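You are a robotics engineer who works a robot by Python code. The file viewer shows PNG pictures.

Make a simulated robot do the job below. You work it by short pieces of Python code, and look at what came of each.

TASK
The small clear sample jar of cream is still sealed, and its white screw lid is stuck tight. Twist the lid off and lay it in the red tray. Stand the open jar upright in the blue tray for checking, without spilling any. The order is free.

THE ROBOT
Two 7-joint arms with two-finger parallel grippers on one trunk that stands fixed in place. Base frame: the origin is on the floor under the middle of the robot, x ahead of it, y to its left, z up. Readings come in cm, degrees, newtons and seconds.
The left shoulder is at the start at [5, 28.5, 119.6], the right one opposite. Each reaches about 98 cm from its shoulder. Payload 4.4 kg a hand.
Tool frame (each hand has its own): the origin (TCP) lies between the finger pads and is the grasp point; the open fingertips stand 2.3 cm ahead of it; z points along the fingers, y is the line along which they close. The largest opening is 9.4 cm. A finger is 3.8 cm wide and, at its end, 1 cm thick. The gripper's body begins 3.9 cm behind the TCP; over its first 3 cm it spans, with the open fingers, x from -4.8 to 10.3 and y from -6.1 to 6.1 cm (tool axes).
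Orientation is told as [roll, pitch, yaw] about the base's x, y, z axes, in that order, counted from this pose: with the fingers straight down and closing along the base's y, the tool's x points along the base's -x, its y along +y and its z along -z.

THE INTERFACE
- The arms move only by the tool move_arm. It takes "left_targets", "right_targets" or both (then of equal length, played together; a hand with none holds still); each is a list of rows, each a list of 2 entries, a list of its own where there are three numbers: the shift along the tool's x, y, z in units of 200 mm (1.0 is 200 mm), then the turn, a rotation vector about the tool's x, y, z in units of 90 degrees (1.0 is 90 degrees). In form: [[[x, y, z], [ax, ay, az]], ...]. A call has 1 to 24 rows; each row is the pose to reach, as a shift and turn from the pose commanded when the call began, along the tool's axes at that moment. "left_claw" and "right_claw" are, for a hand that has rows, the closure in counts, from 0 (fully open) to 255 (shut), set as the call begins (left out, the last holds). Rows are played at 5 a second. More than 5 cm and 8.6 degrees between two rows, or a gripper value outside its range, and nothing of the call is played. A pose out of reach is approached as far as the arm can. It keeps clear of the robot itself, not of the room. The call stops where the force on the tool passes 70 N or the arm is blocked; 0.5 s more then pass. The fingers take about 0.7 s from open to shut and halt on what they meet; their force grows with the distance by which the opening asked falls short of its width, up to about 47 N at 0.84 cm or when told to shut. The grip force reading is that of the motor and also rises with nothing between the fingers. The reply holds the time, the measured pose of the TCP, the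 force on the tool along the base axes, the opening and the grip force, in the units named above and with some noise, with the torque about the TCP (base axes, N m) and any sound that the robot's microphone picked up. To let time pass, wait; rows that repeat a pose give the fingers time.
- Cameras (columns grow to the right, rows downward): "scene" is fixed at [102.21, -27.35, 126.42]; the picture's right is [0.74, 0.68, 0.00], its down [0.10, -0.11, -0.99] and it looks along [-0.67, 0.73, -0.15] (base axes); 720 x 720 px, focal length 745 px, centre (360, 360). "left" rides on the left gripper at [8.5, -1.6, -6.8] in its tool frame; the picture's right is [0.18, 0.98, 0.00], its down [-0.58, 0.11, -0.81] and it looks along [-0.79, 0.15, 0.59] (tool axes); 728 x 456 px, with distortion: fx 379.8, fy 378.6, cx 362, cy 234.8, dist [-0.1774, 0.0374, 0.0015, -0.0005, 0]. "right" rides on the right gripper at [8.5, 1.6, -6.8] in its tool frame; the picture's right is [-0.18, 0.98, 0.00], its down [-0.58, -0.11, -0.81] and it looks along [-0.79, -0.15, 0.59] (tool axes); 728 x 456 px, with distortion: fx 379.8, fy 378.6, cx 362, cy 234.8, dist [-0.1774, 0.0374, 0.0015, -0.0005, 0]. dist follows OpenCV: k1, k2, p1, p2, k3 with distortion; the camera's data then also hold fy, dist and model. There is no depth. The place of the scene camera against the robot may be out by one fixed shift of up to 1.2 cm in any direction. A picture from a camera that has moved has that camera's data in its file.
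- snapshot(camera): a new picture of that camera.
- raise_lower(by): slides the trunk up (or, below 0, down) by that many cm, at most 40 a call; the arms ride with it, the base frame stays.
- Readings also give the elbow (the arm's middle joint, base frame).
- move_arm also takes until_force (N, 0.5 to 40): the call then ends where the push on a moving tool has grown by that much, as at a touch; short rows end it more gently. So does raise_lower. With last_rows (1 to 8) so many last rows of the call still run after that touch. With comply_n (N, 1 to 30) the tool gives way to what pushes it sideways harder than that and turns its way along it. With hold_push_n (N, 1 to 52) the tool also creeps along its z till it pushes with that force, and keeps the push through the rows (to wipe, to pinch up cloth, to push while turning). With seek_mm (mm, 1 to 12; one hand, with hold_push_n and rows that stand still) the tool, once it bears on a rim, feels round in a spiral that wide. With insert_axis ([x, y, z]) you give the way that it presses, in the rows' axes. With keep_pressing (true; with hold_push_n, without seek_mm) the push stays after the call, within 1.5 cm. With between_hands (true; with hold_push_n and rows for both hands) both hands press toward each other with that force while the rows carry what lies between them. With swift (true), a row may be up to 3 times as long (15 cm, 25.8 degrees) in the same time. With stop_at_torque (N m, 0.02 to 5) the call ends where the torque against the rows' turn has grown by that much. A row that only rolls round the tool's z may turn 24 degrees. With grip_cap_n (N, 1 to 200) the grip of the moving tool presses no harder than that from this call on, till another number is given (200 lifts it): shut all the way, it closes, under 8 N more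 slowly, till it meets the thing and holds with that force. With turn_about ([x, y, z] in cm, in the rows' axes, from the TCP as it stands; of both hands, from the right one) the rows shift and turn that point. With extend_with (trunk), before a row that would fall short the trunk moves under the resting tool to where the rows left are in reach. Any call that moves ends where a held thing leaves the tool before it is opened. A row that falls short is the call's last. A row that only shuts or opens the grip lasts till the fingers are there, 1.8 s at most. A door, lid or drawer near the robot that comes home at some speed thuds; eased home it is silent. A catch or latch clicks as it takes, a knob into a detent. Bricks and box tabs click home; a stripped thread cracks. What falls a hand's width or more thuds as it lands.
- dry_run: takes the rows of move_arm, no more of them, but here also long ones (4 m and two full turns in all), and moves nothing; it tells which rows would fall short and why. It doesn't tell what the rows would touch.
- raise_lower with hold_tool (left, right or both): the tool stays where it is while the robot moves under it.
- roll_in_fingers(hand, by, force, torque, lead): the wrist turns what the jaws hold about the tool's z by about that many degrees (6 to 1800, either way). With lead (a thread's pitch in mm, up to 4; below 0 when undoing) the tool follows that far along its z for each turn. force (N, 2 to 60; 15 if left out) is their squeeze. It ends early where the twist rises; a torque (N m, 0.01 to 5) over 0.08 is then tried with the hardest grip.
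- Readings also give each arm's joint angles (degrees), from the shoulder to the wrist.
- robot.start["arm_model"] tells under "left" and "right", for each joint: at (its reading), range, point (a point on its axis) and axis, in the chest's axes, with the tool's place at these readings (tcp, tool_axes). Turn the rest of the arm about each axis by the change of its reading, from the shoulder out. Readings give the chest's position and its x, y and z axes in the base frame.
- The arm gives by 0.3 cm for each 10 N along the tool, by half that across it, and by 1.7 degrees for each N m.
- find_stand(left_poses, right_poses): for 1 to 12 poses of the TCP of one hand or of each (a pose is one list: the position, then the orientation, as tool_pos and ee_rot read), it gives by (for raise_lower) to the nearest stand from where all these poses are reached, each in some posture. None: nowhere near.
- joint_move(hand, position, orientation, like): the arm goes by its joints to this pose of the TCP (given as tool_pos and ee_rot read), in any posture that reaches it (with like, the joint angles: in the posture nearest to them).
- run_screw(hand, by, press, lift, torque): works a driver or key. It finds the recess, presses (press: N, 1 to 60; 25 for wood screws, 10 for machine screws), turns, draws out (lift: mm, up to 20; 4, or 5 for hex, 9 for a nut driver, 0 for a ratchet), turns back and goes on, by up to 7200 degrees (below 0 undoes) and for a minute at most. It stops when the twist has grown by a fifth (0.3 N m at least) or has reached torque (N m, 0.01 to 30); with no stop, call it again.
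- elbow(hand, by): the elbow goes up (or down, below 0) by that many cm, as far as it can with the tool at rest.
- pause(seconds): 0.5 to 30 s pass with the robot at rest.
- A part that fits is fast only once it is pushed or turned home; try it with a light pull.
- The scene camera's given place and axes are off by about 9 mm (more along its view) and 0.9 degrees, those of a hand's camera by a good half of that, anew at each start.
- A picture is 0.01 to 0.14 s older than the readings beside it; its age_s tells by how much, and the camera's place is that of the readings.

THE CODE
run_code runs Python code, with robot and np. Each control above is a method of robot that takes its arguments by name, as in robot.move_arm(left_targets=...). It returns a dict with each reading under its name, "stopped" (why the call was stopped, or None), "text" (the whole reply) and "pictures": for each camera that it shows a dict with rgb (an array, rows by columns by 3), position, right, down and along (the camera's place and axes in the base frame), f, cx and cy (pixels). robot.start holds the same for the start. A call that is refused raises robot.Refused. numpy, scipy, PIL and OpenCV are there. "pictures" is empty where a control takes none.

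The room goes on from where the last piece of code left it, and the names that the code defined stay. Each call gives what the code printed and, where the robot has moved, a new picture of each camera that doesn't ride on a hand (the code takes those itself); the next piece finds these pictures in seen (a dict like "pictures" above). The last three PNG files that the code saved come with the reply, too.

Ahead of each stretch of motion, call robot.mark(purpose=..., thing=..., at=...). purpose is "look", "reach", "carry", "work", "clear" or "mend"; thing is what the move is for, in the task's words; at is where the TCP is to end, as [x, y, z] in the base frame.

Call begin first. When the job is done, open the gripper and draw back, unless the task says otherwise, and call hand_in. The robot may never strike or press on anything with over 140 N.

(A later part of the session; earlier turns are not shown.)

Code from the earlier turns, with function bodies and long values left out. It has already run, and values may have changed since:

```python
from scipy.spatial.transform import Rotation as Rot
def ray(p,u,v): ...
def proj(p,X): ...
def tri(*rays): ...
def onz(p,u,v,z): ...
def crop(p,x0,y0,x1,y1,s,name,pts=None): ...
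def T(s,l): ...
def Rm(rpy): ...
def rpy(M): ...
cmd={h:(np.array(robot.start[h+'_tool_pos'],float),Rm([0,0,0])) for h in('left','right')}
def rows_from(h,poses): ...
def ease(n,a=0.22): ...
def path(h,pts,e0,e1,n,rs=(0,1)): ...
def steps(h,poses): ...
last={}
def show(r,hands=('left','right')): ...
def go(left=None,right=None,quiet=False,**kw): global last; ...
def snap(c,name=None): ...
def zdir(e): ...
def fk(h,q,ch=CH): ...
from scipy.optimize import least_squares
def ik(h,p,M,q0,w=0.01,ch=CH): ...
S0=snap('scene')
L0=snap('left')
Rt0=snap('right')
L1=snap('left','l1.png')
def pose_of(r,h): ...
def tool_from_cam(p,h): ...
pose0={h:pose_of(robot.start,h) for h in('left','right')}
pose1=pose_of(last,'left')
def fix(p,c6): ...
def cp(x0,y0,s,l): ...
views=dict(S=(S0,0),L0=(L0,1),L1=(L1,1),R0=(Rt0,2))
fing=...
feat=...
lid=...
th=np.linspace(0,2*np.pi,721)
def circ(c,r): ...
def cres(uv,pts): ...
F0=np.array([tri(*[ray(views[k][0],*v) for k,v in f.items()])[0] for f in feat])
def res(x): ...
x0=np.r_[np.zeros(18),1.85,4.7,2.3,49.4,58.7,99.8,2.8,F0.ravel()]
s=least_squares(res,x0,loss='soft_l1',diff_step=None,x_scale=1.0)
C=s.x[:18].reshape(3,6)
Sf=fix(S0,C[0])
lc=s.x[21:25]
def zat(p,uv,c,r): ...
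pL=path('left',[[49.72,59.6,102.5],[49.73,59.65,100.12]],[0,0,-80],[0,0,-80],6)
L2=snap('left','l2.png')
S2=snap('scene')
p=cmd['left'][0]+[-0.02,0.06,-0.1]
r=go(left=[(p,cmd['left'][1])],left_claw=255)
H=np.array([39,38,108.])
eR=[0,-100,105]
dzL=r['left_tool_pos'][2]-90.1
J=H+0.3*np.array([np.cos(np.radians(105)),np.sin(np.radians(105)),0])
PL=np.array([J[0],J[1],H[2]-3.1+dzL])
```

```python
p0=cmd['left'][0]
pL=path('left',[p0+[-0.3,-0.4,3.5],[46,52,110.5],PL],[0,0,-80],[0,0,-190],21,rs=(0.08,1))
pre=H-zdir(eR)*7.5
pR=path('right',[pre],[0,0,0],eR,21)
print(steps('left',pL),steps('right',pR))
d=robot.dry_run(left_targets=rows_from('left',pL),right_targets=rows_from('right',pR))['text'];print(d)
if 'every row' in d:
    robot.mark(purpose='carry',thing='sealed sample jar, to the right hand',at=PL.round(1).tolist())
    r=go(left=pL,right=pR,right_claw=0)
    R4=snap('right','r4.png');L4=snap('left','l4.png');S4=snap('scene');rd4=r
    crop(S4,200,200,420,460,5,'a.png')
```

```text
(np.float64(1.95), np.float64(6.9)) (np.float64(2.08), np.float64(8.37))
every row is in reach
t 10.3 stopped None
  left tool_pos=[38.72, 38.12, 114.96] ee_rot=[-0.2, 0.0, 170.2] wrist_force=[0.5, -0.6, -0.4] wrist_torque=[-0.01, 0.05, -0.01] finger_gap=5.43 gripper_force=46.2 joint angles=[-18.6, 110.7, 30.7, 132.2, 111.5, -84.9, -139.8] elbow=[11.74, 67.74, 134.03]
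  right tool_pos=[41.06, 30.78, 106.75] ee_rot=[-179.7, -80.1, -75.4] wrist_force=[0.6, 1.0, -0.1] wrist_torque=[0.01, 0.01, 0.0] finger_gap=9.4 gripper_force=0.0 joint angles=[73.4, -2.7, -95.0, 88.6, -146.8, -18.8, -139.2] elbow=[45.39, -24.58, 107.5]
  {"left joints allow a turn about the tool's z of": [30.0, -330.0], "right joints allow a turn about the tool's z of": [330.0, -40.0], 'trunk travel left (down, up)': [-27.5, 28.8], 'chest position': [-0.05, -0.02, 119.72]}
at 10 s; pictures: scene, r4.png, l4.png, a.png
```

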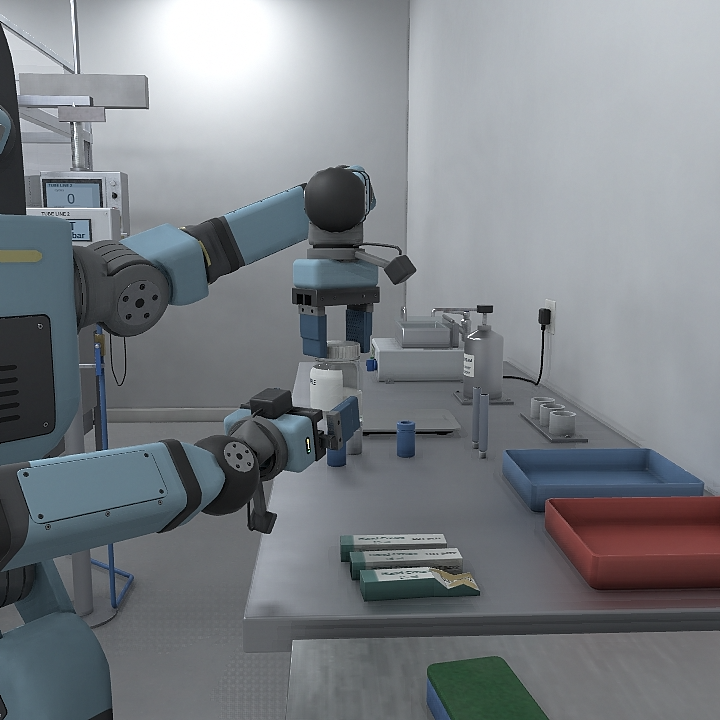

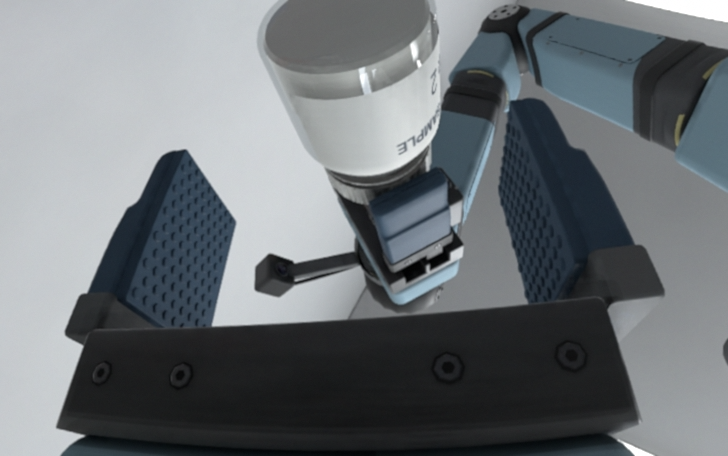

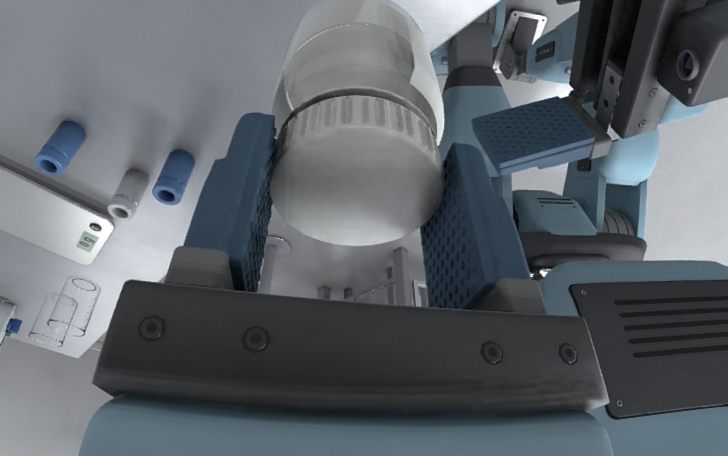

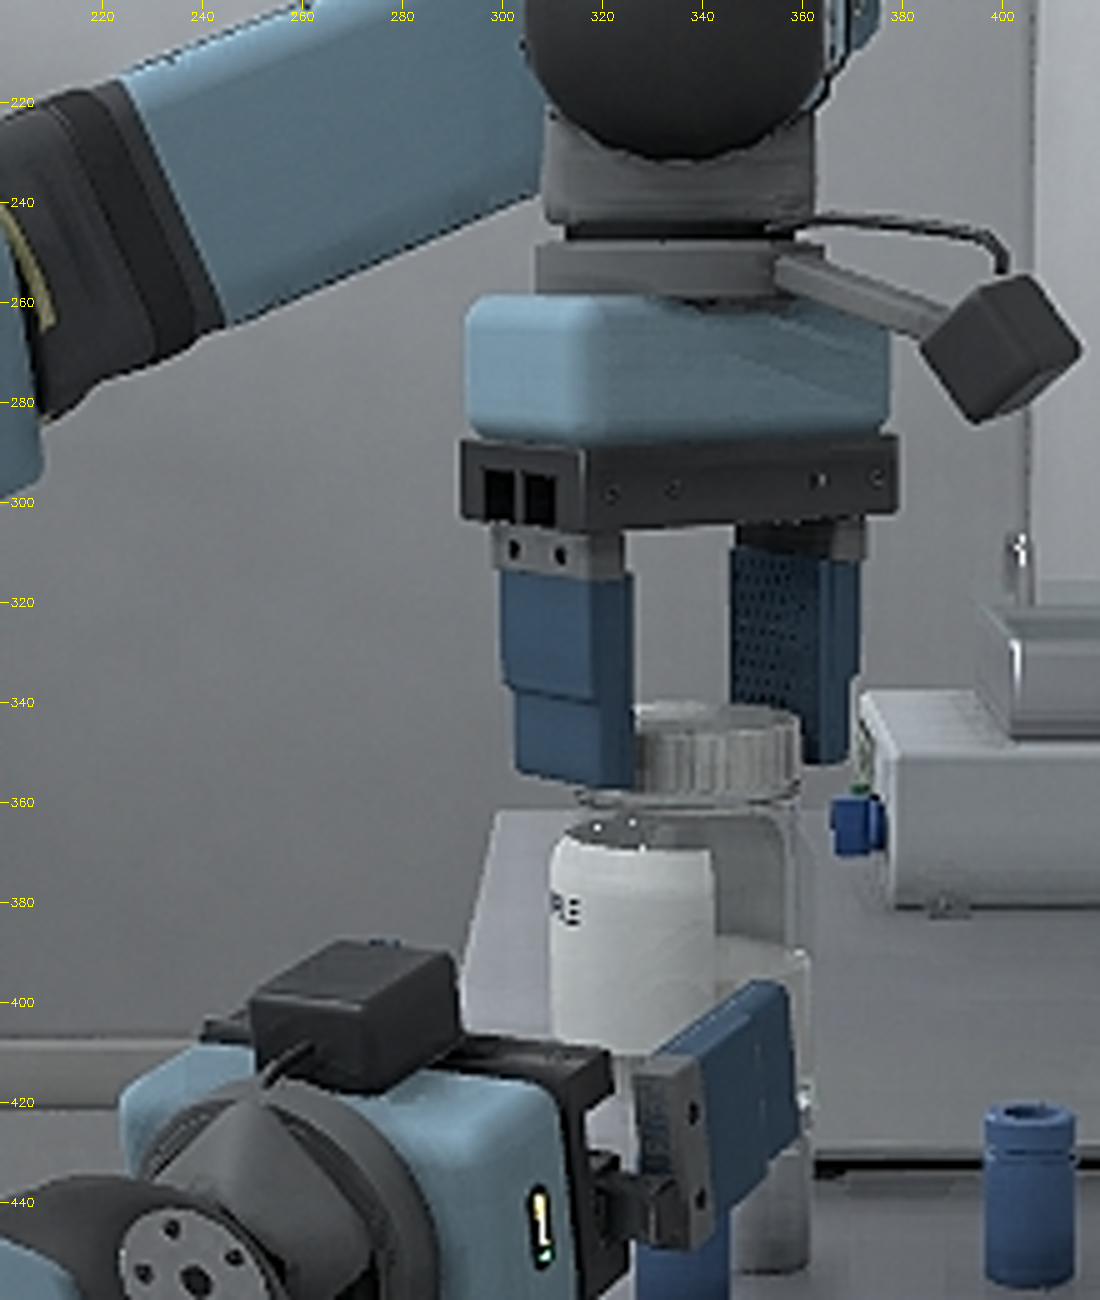

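```python
pl,Ml=pose_of(rd4,'left');pr,Mr=pose_of(rd4,'right')
def jarc(pl,Ml,h,rr,off=(0.05,0)):
    return pl+(np.stack([off[0]+rr*np.cos(th),off[1]+rr*np.sin(th),0*th+dzL-h],1))@Ml.T
R4f=fix(R4,C[2])
pts=np.vstack([proj(R4f,jarc(pl,Ml,h,rr)[::12]) for h,rr in[(0.3,3.35),(5.6,3.35),(7.55,2.77)]])
crop(R4,230,0,490,260,5,'a.png',pts)
S4f=fix(S4,C[0])
pts=np.vstack([proj(S4f,jarc(pl,Ml,h,rr)[::20]) for h,rr in[(0.3,3.35),(5.6,3.35),(7.55,2.77),(9.06,2.77)]])
crop(S4,280,320,390,440,10,'b.png',pts)
print(Mr.T@(pl+Ml@[0.05,0,dzL-3.1]-pr))
```

```text
[0.06 0.32 7.8 ]
at 10 s; pictures: a.png, b.png
```

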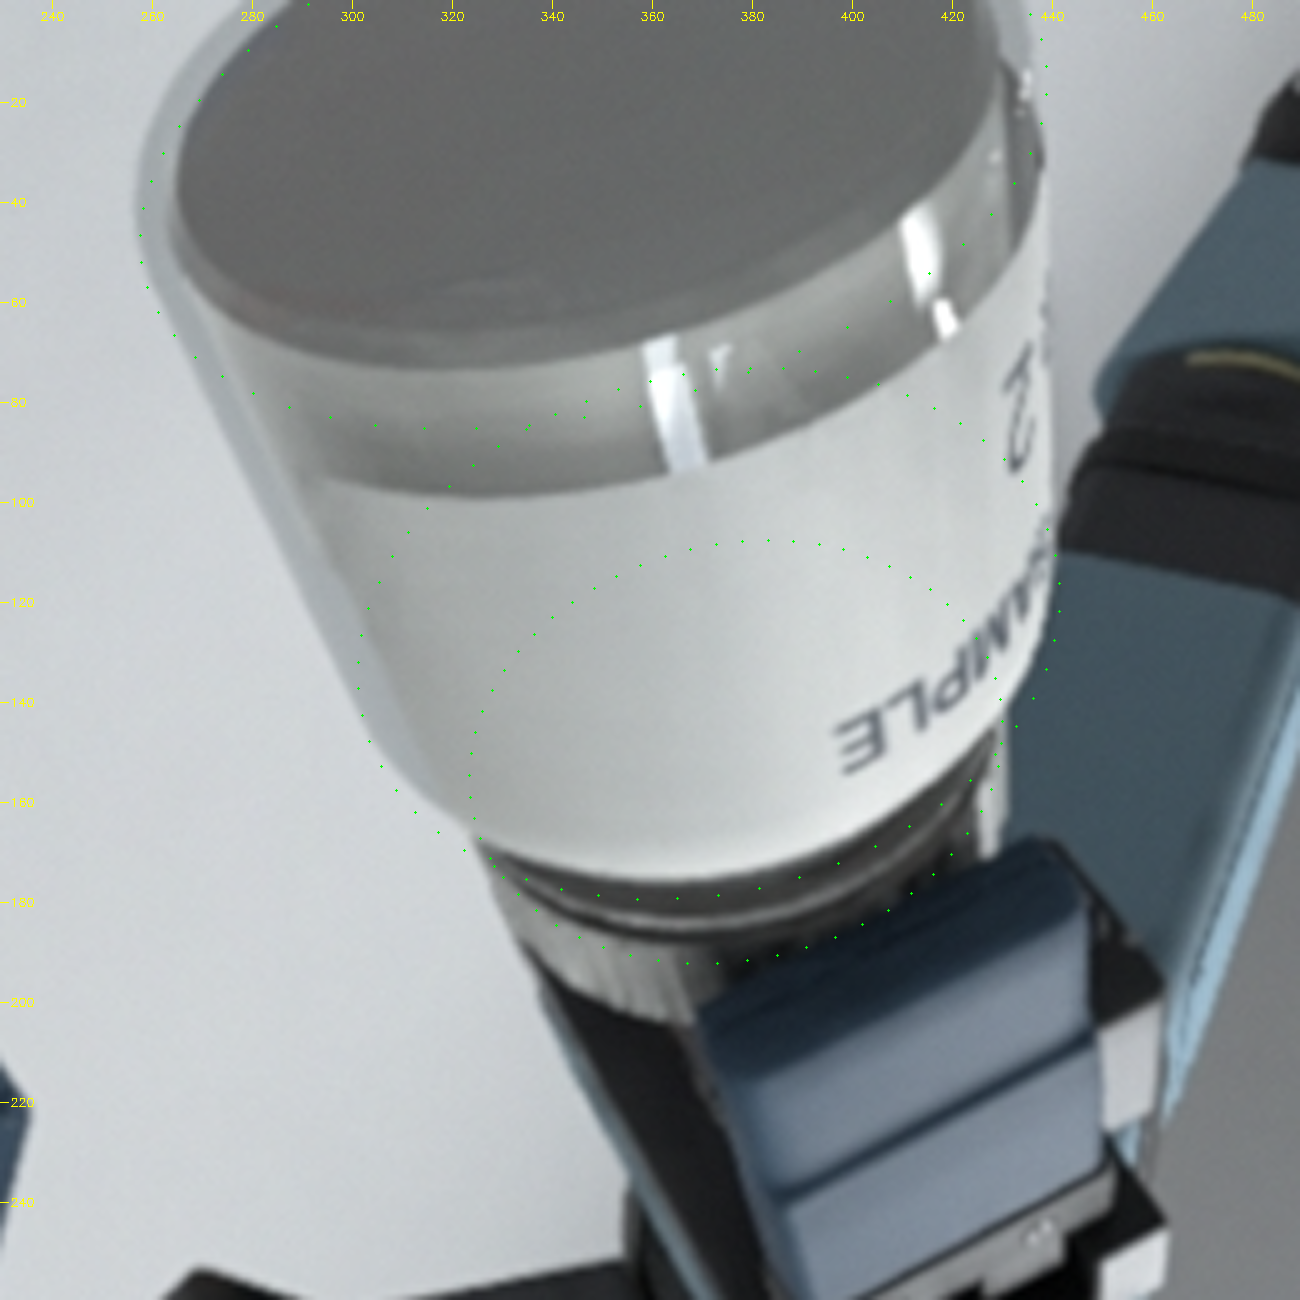

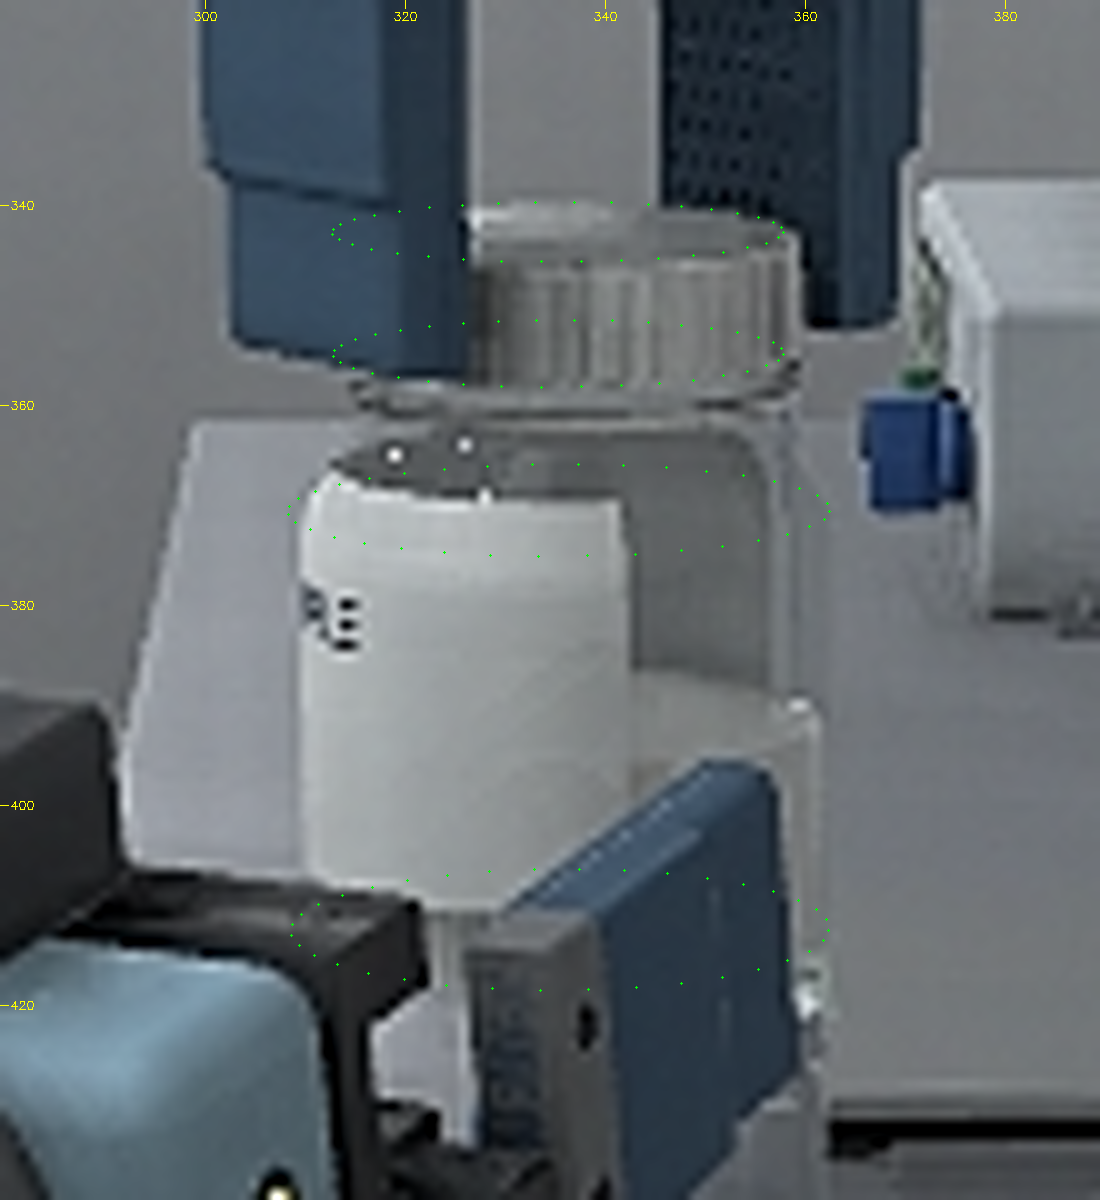

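```python
MR=cmd['right'][1]
tgt=cmd['right'][0]+MR@np.array([0.0,0.28,7.5])
robot.mark(purpose='reach',thing='body of the sample jar',at=tgt.round(1).tolist())
p0=cmd['right'][0]
pR=[(p0+MR@np.array([0,0.28*min(1,2*s_),7.5*s_]),MR) for s_ in ease(6)]
r=go(right=pR)
pl,Ml=pose_of(r,'left');pr,Mr=pose_of(r,'right')
off=Mr.T@(pl+Ml@[0.05,0,dzL-3.1]-pr);print(off)
if abs(off[1])<0.25 and not r['stopped']:
    r=go(right=[(cmd['right'][0]+MR@[0,off[1],0],MR)],right_claw=255)
R5=snap('right','r5.png');L5=snap('left','l5.png');S5=snap('scene');rd5=r
crop(S5,240,270,420,470,6,'a.png')
```

```text
t 12.0 stopped None
  left tool_pos=[38.73, 38.14, 114.95] ee_rot=[-0.2, 0.0, 170.2] wrist_force=[0.5, -0.3, -2.2] wrist_torque=[0.01, 0.0, -0.04] finger_gap=5.43 gripper_force=47.2 joint angles=[-18.6, 110.7, 30.7, 132.2, 111.5, -84.9, -139.7] elbow=[11.74, 67.74, 134.03]
  right tool_pos=[38.67, 38.05, 108.08] ee_rot=[-179.7, -80.1, -75.4] wrist_force=[0.0, -0.1, 0.3] wrist_torque=[-0.02, -0.02, 0.01] finger_gap=9.4 gripper_force=0.2 joint angles=[73.0, -12.6, -93.9, 80.6, -146.4, -16.5, -139.4] elbow=[43.79, -17.61, 107.62]
  {"right joints allow a turn about the tool's z of": [330.0, -40.0], 'trunk travel left (down, up)': [-27.5, 28.8], 'chest position': [-0.04, -0.01, 119.72]}
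[ 0.07 -0.14  0.06]
t 13.4 stopped None
  left tool_pos=[38.76, 38.12, 114.95] ee_rot=[0.0, -0.3, 170.1] wrist_force=[-2.7, 0.0, -1.4] wrist_torque=[0.02, 0.1, 0.03] finger_gap=5.43 gripper_force=47.6 joint angles=[-18.8, 110.8, 30.8, 132.0, 111.8, -84.9, -140.1] elbow=[11.73, 67.52, 134.35]
  right tool_pos=[38.85, 37.99, 107.96] ee_rot=[178.8, -80.2, -74.1] wrist_force=[4.5, -0.2, 0.3] wrist_torque=[-0.05, 0.11, -0.06] finger_gap=6.35 gripper_force=46.5 joint angles=[73.1, -12.5, -93.9, 80.5, -146.2, -16.5, -139.2] elbow=[43.97, -17.62, 108.0]
  {"right joints allow a turn about the tool's z of": [330.0, -40.0], 'trunk travel left (down, up)': [-27.5, 28.8], 'chest position': [-0.04, -0.02, 119.72]}
at 13 s; pictures: scene, r5.png, l5.png, a.png
```

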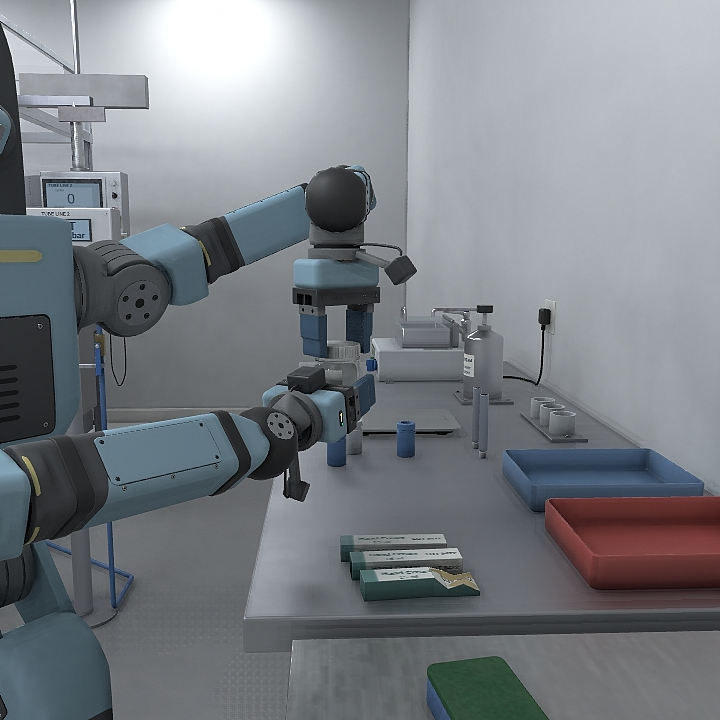

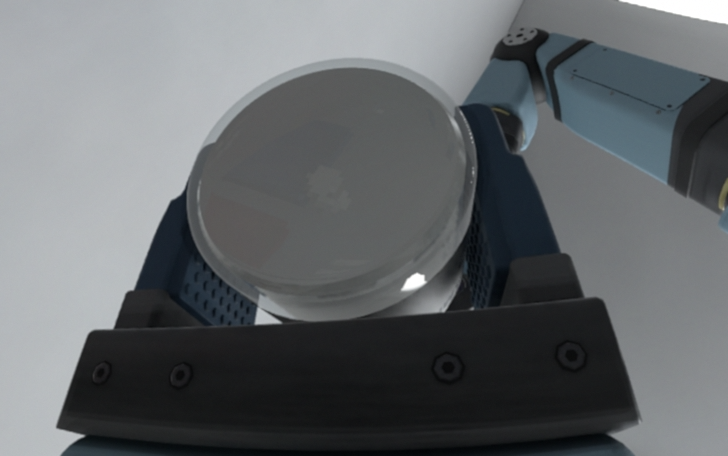

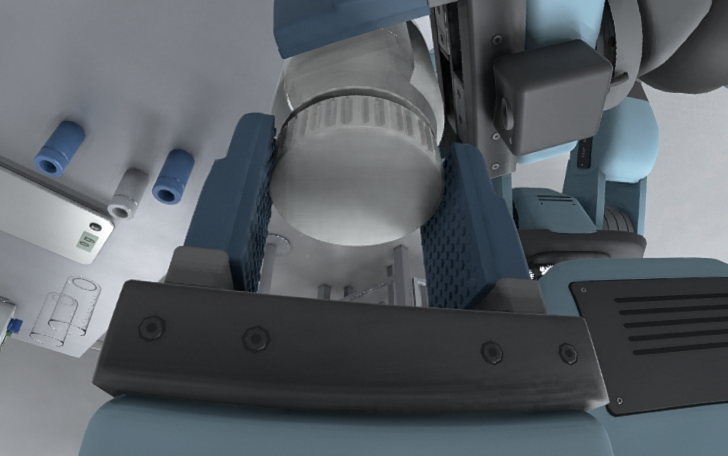

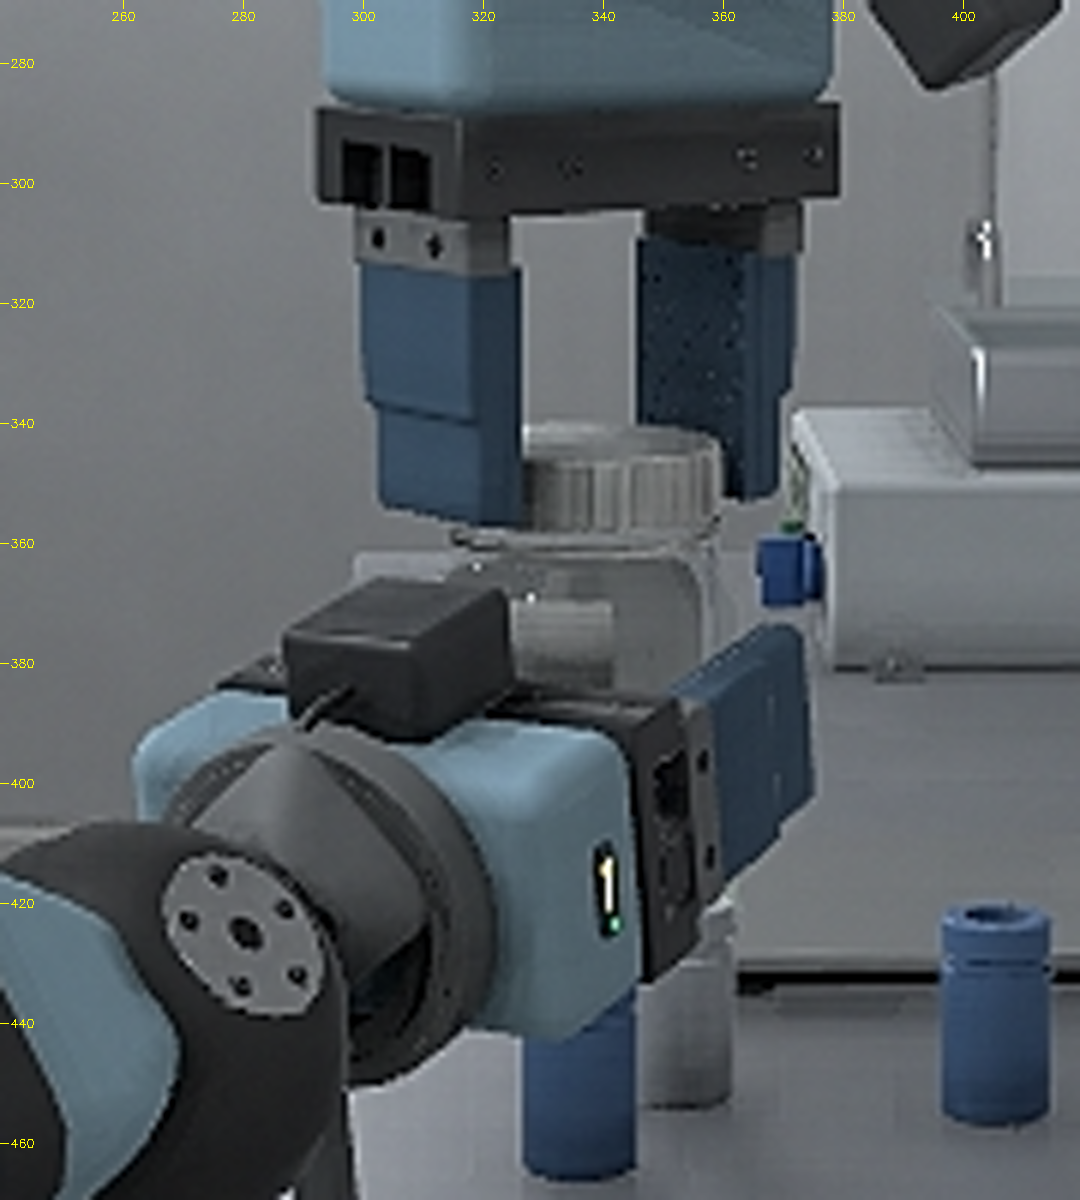

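```python
yawL=-190.0
def twist(deg,n,lead=0.3,dxy=(0,0),**kw):
    global yawL
    p0=cmd['left'][0].copy()
    ps=[(p0+np.array([dxy[0]*s_,dxy[1]*s_,lead*deg*s_/360]),Rm([0,0,yawL+deg*s_])) for s_ in ease(n)]
    r=go(left=ps,**kw)
    yawL=yawL+deg if not r['stopped'] else yawL+((r['left_ee_rot'][2]-yawL+90)%360-90)
    return r
robot.mark(purpose='work',thing='twist the white lid off',at=cmd['left'][0].round(1).tolist())
r=twist(40,8,dxy=(-0.05,0))
print(r['text'])
R6=snap('right','r6.png');L6=snap('left','l6.png');S6=snap('scene')
crop(S6,240,270,420,470,6,'a.png')
```

```text
t 15.3 stopped None
  left tool_pos=[38.72, 38.13, 114.93] ee_rot=[-0.2, 0.0, -150.4] wrist_force=[-3.0, -1.8, 0.2] wrist_torque=[-0.09, 0.2, -0.05] finger_gap=5.43 gripper_force=46.9 joint angles=[-15.8, 112.6, 26.9, 132.1, 112.7, -82.7, -101.4] elbow=[11.14, 67.23, 135.6]
  right tool_pos=[38.87, 38.13, 107.88] ee_rot=[178.8, -80.4, -73.9] wrist_force=[2.8, 2.1, 1.0] wrist_torque=[-0.08, 0.06, 0.02] finger_gap=6.35 gripper_force=46.6 joint angles=[73.2, -12.6, -94.1, 80.3, -146.2, -16.7, -139.0] elbow=[44.06, -17.08, 107.79]
  {"left joints allow a turn about the tool's z of": [70.0, -290.0], 'trunk travel left (down, up)': [-27.5, 28.8], 'chest position': [-0.04, -0.01, 119.75]}
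time_s: 15.3
left_tool_pos: [38.72, 38.13, 114.93]
left_ee_rot: [-0.2, 0.0, -150.4]
left_wrist_force: [-3.0, -1.8, 0.2]
left_wrist_torque: [-0.09, 0.2, -0.05]
left_finger_gap: 5.43
left_gripper_force: 46.9
left_joint angles: [-15.8, 112.6, 26.9, 132.1, 112.7, -82.7, -101.4]
left_elbow: [11.14, 67.23, 135.6]
right_tool_pos: [38.87, 38.13, 107.88]
right_ee_rot: [178.8, -80.4, -73.9]
right_wrist_force: [2.8, 2.1, 1.0]
right_wrist_torque: [-0.08, 0.06, 0.02]
right_finger_gap: 6.35
right_gripper_force: 46.6
right_joint angles: [73.2, -12.6, -94.1, 80.3, -146.2, -16.7, -139.0]
right_elbow: [44.06, -17.08, 107.79]
left joints allow a turn about the tool's z of: [70.0, -290.0]
trunk travel left (down, up): [-27.5, 28.8]
chest position: [-0.04, -0.01, 119.75]
chest axes: [[1.0, 0.0, -0.0001], [0.0, 1.0, -0.0001], [0.0001, 0.0001, 1.0]]
at 15 s; pictures: scene, r6.png, l6.png, a.png
```

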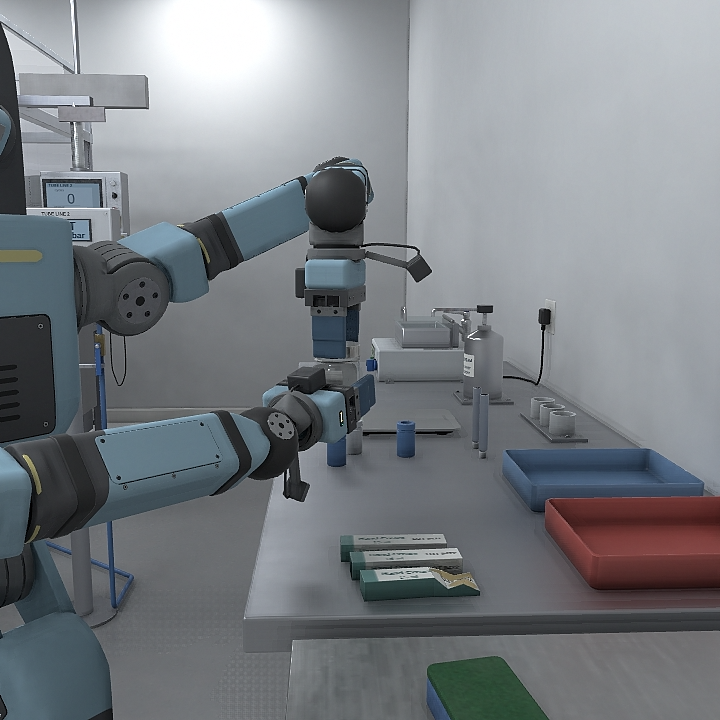

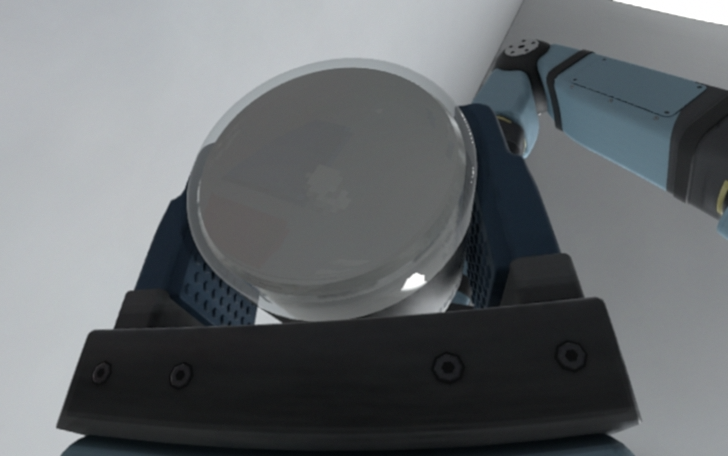

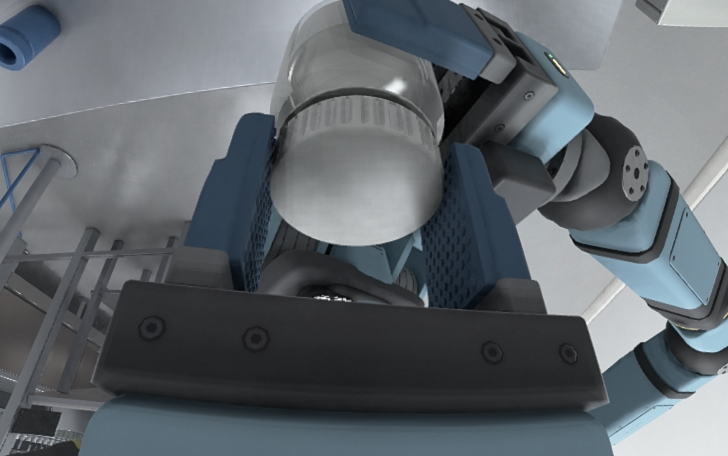

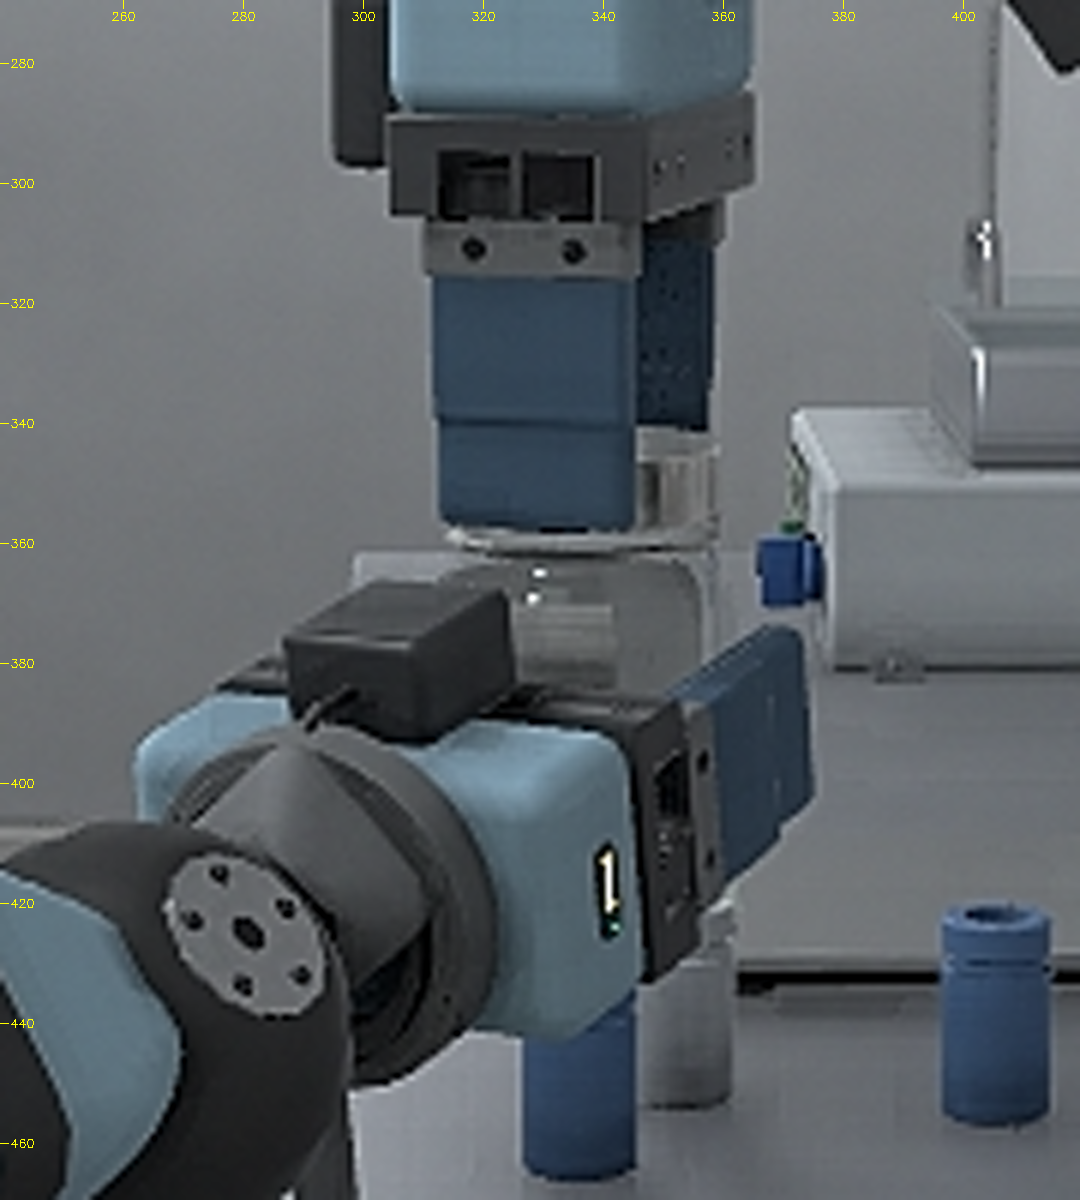

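```python
try:
    r=twist(275,20,lead=0.33,dxy=(-0.05,-0.03),stop_at_torque=1.0)
except robot.Refused as e:
    print('refused',e)
R7=snap('right','r7.png');L7=snap('left','l7.png');S7=snap('scene')
crop(S7,240,270,420,470,6,'a.png')
```

```text
t 19.6 stopped None
  left tool_pos=[38.89, 38.07, 115.16] ee_rot=[0.3, -0.2, 125.1] wrist_force=[-2.4, 1.9, 2.8] wrist_torque=[0.06, 0.06, -0.02] finger_gap=5.43 gripper_force=47.1 joint angles=[-3.6, 138.1, 3.7, 131.8, 129.2, -59.6, 159.1] elbow=[9.26, 56.73, 150.61]
  right tool_pos=[38.87, 37.83, 108.0] ee_rot=[179.0, -80.0, -74.2] wrist_force=[1.4, -1.5, 0.1] wrist_torque=[0.07, 0.07, -0.02] finger_gap=6.35 gripper_force=47.1 joint angles=[73.0, -12.5, -93.8, 80.6, -146.2, -16.6, -139.2] elbow=[43.69, -17.72, 107.76]
  {"left joints allow a turn about the tool's z of": [350.0, -20.0], 'trunk travel left (down, up)': [-27.5, 28.8], 'chest position': [0.05, -0.0, 119.64]}
at 20 s; pictures: scene, r7.png, l7.png, a.png
```

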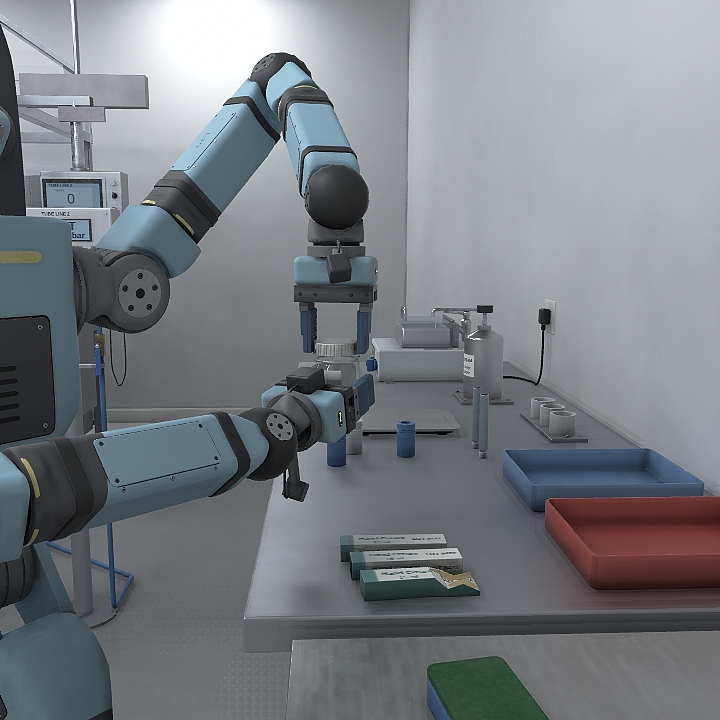

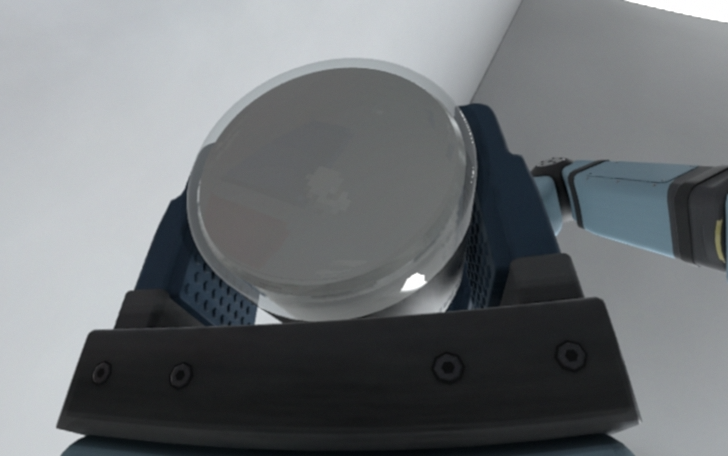

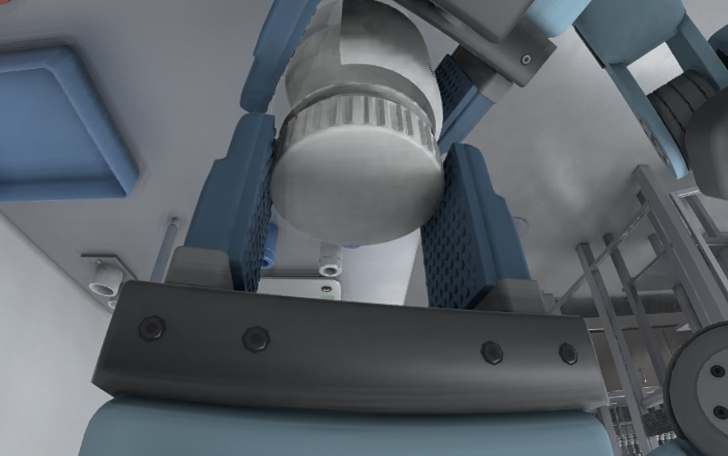

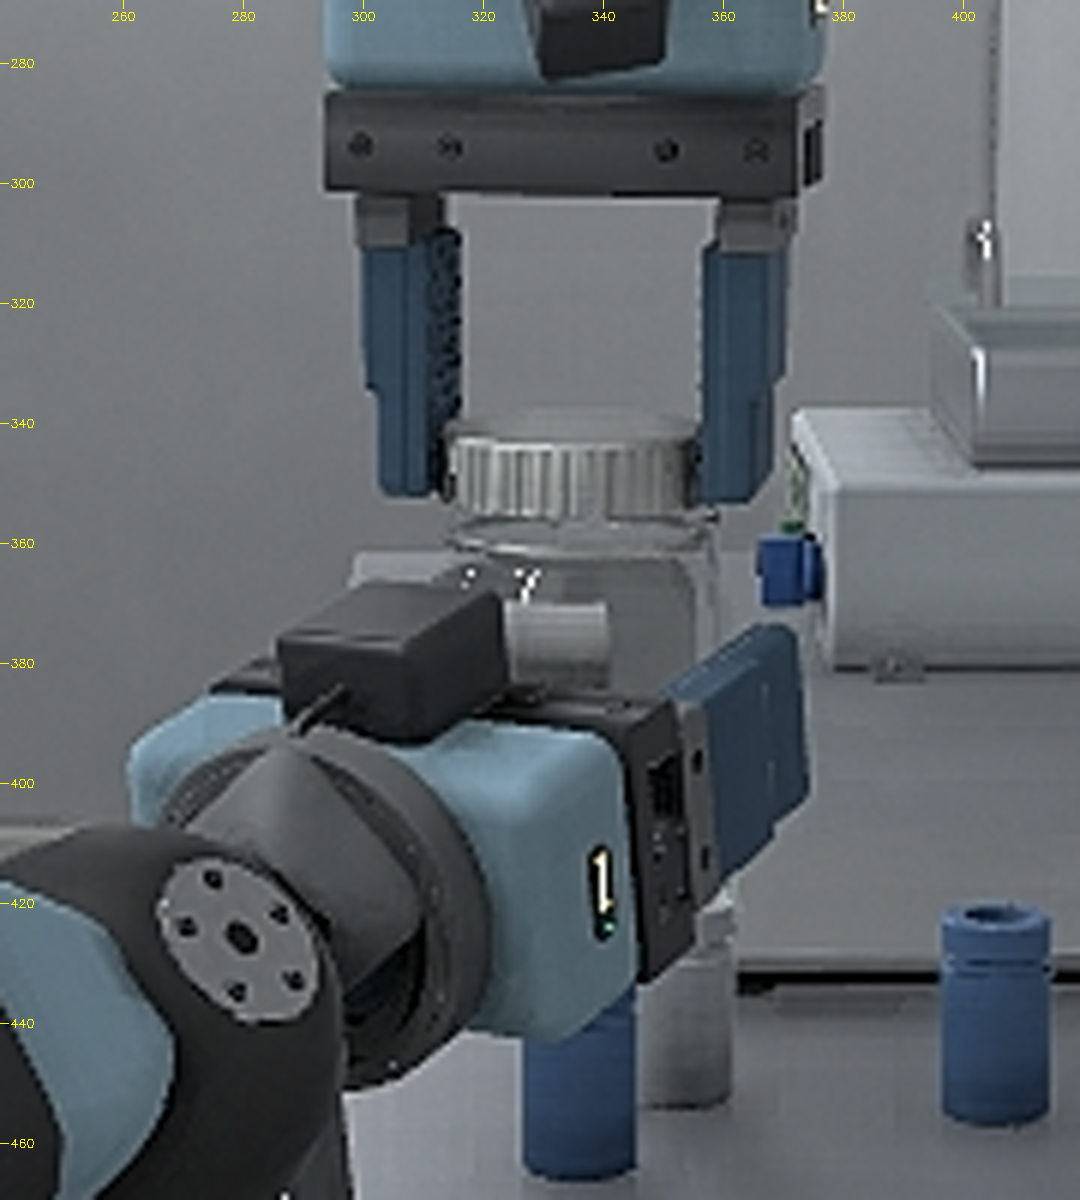

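```python
p0,M0=cmd['left']
r=go(left=[(p0+[0,0,0.13*i],M0) for i in range(1,5)],until_force=8)
S8=snap('scene')
crop(S8,280,320,390,400,10,'a.png')
```

```text
t 20.7 stopped None
  left tool_pos=[38.97, 38.13, 115.74] ee_rot=[0.2, -0.1, 124.8] wrist_force=[0.0, 0.7, 0.0] wrist_torque=[-0.03, -0.02, 0.01] finger_gap=5.43 gripper_force=46.9 joint angles=[-3.0, 138.0, 3.9, 131.6, 129.6, -60.3, 158.5] elbow=[8.52, 56.61, 150.79]
  right tool_pos=[38.73, 37.98, 107.9] ee_rot=[179.6, -80.0, -74.8] wrist_force=[0.5, 0.8, -0.6] wrist_torque=[-0.01, 0.01, 0.02] finger_gap=6.35 gripper_force=47.1 joint angles=[73.1, -12.6, -93.9, 80.6, -146.3, -16.5, -139.3] elbow=[43.7, -17.38, 107.95]
  {"left joints allow a turn about the tool's z of": [350.0, -20.0], 'trunk travel left (down, up)': [-27.5, 28.8], 'chest position': [0.04, 0.05, 119.64]}
at 21 s; pictures: scene, a.png
```

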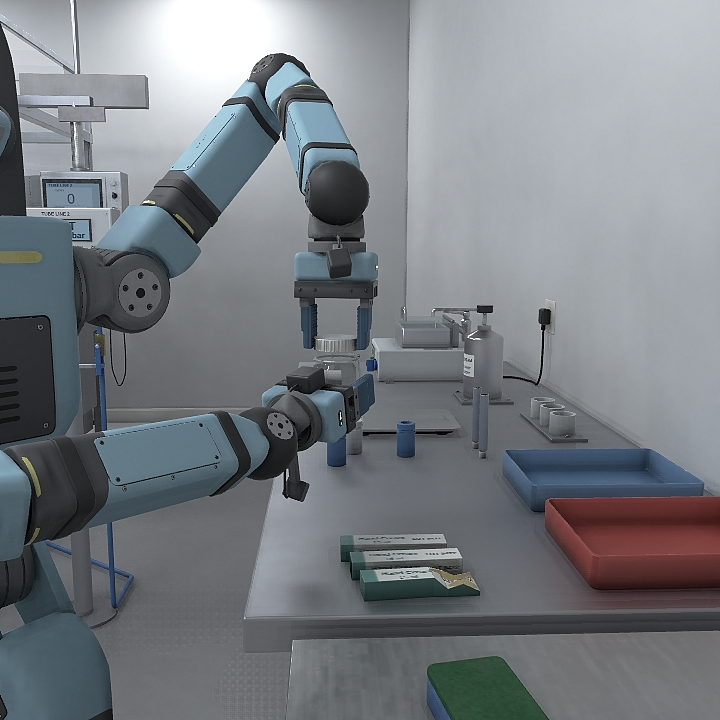

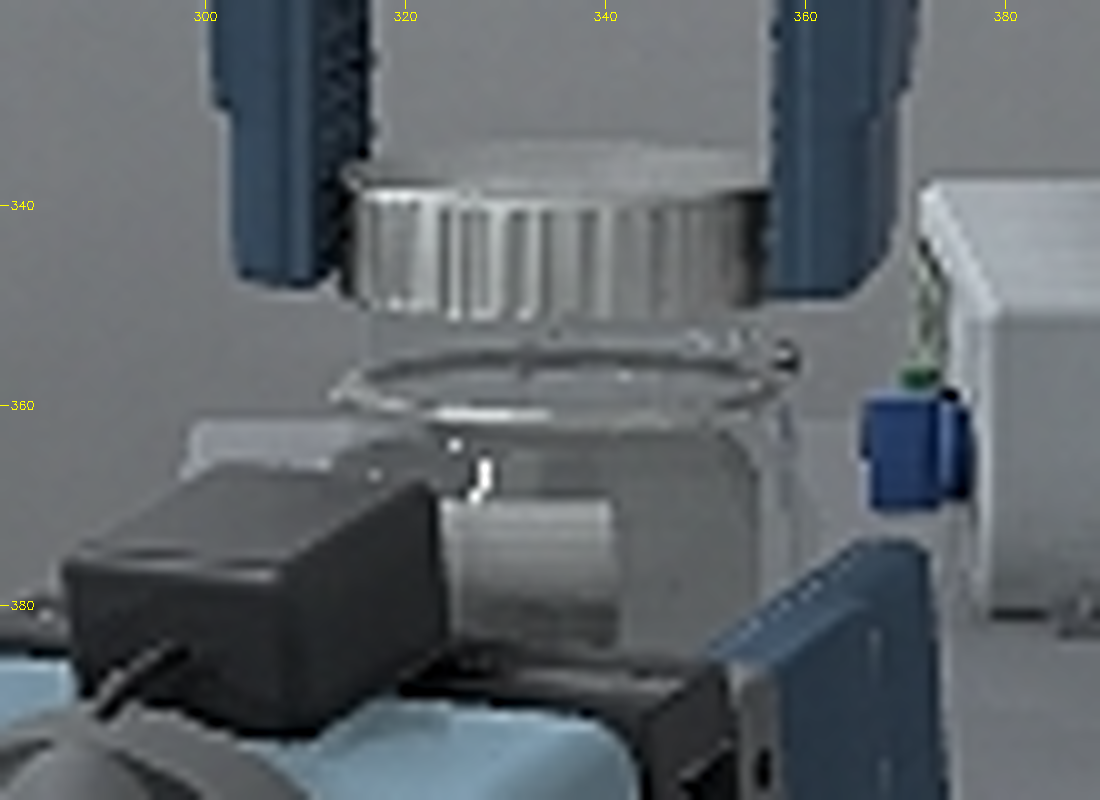

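```python
L0f=fix(L0,C[1])
def T2(s,l): return tri(ray(Sf,*s),ray(L0f,*l))
a=T2((547,498.5),(419,182));b=T2((593,556),(305.5,234));c=T2((649,448.5),(635,217));print(a,b,c)
zr=(a[0][2]+b[0][2]+c[0][2])/3
red=[onz(L0f,*uv,zr) for uv in [(419,181),(304,234),(392,298)]];redc=(red[0]+red[2])/2
blue=[onz(L0f,623,92,zr),onz(Sf,704,482,zr),onz(Sf,532,484,zr),onz(L0f,636,217,zr)];bluec=np.mean(blue,0)
print(red,redc,blue,bluec)
print('floor?',tri(ray(Sf,647.5,468.5),ray(L0f,622,201)))
RT=np.array([redc[0]-1.2,redc[1]-1.2,94.6])
p0,M0=cmd['left']
n=22
lift=[(p0+[0,0,z],M0) for z in(0.5,1.3)]
save=cmd['left'];cmd['left']=lift[-1]
car=path('left',[p0+[1.2,0.7,2.8],[52,45.5,115.5],[RT[0]-3,RT[1]-1.7,102.5],[RT[0],RT[1],97],RT],[0,0,125],[0,0,105],18,rs=(0.05,0.85))
cmd['left']=save
pL=lift+car
print(steps('left',pL));print(np.array([p for p,_ in pL]))
d=robot.dry_run(left_targets=rows_from('left',pL))['text'];print(d)
```

```text
(array([58.4 , 56.59, 94.02]), [0.01, 0.01]) (array([70.59, 44.36, 93.99]), [0.24, 0.24]) (array([58.45, 89.57, 93.92]), [0.0, 0.0])
[array([58.27, 56.55, 93.98]), array([70.99, 44.29, 93.98]), array([87.36, 60.94, 93.98])] [72.81 58.74 93.98] [array([41.72, 72.82, 93.98]), array([70.74, 77.59, 93.98]), array([53.98, 60.6 , 93.98]), array([58.37, 89.66, 93.98])] [56.2  75.17 93.98]
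floor? (array([58.69, 88.88, 90.82]), [0.01, 0.01])
(np.float64(3.52), np.float64(1.69))
[[ 38.82  38.26 116.24]
 [ 38.82  38.26 117.04]
 [ 39.37  38.58 117.97]
 [ 40.42  39.18 118.53]
 [ 42.18  40.16 118.34]
 [ 44.76  41.54 117.82]
 [ 47.77  43.15 116.97]
 [ 50.68  44.75 115.99]
 [ 53.29  46.26 114.96]
 [ 55.84  47.81 113.67]
 [ 58.36  49.39 112.12]
 [ 60.8   50.95 110.34]
 [ 63.14  52.44 108.38]
 [ 65.33  53.84 106.27]
 [ 67.34  55.09 104.06]
 [ 69.19  56.18 101.77]
 [ 70.93  57.16  99.31]
 [ 71.61  57.54  97.21]
 [ 71.61  57.54  95.61]
 [ 71.61  57.54  94.6 ]]
every row is in reach
at 21 s; pictures: scene
```

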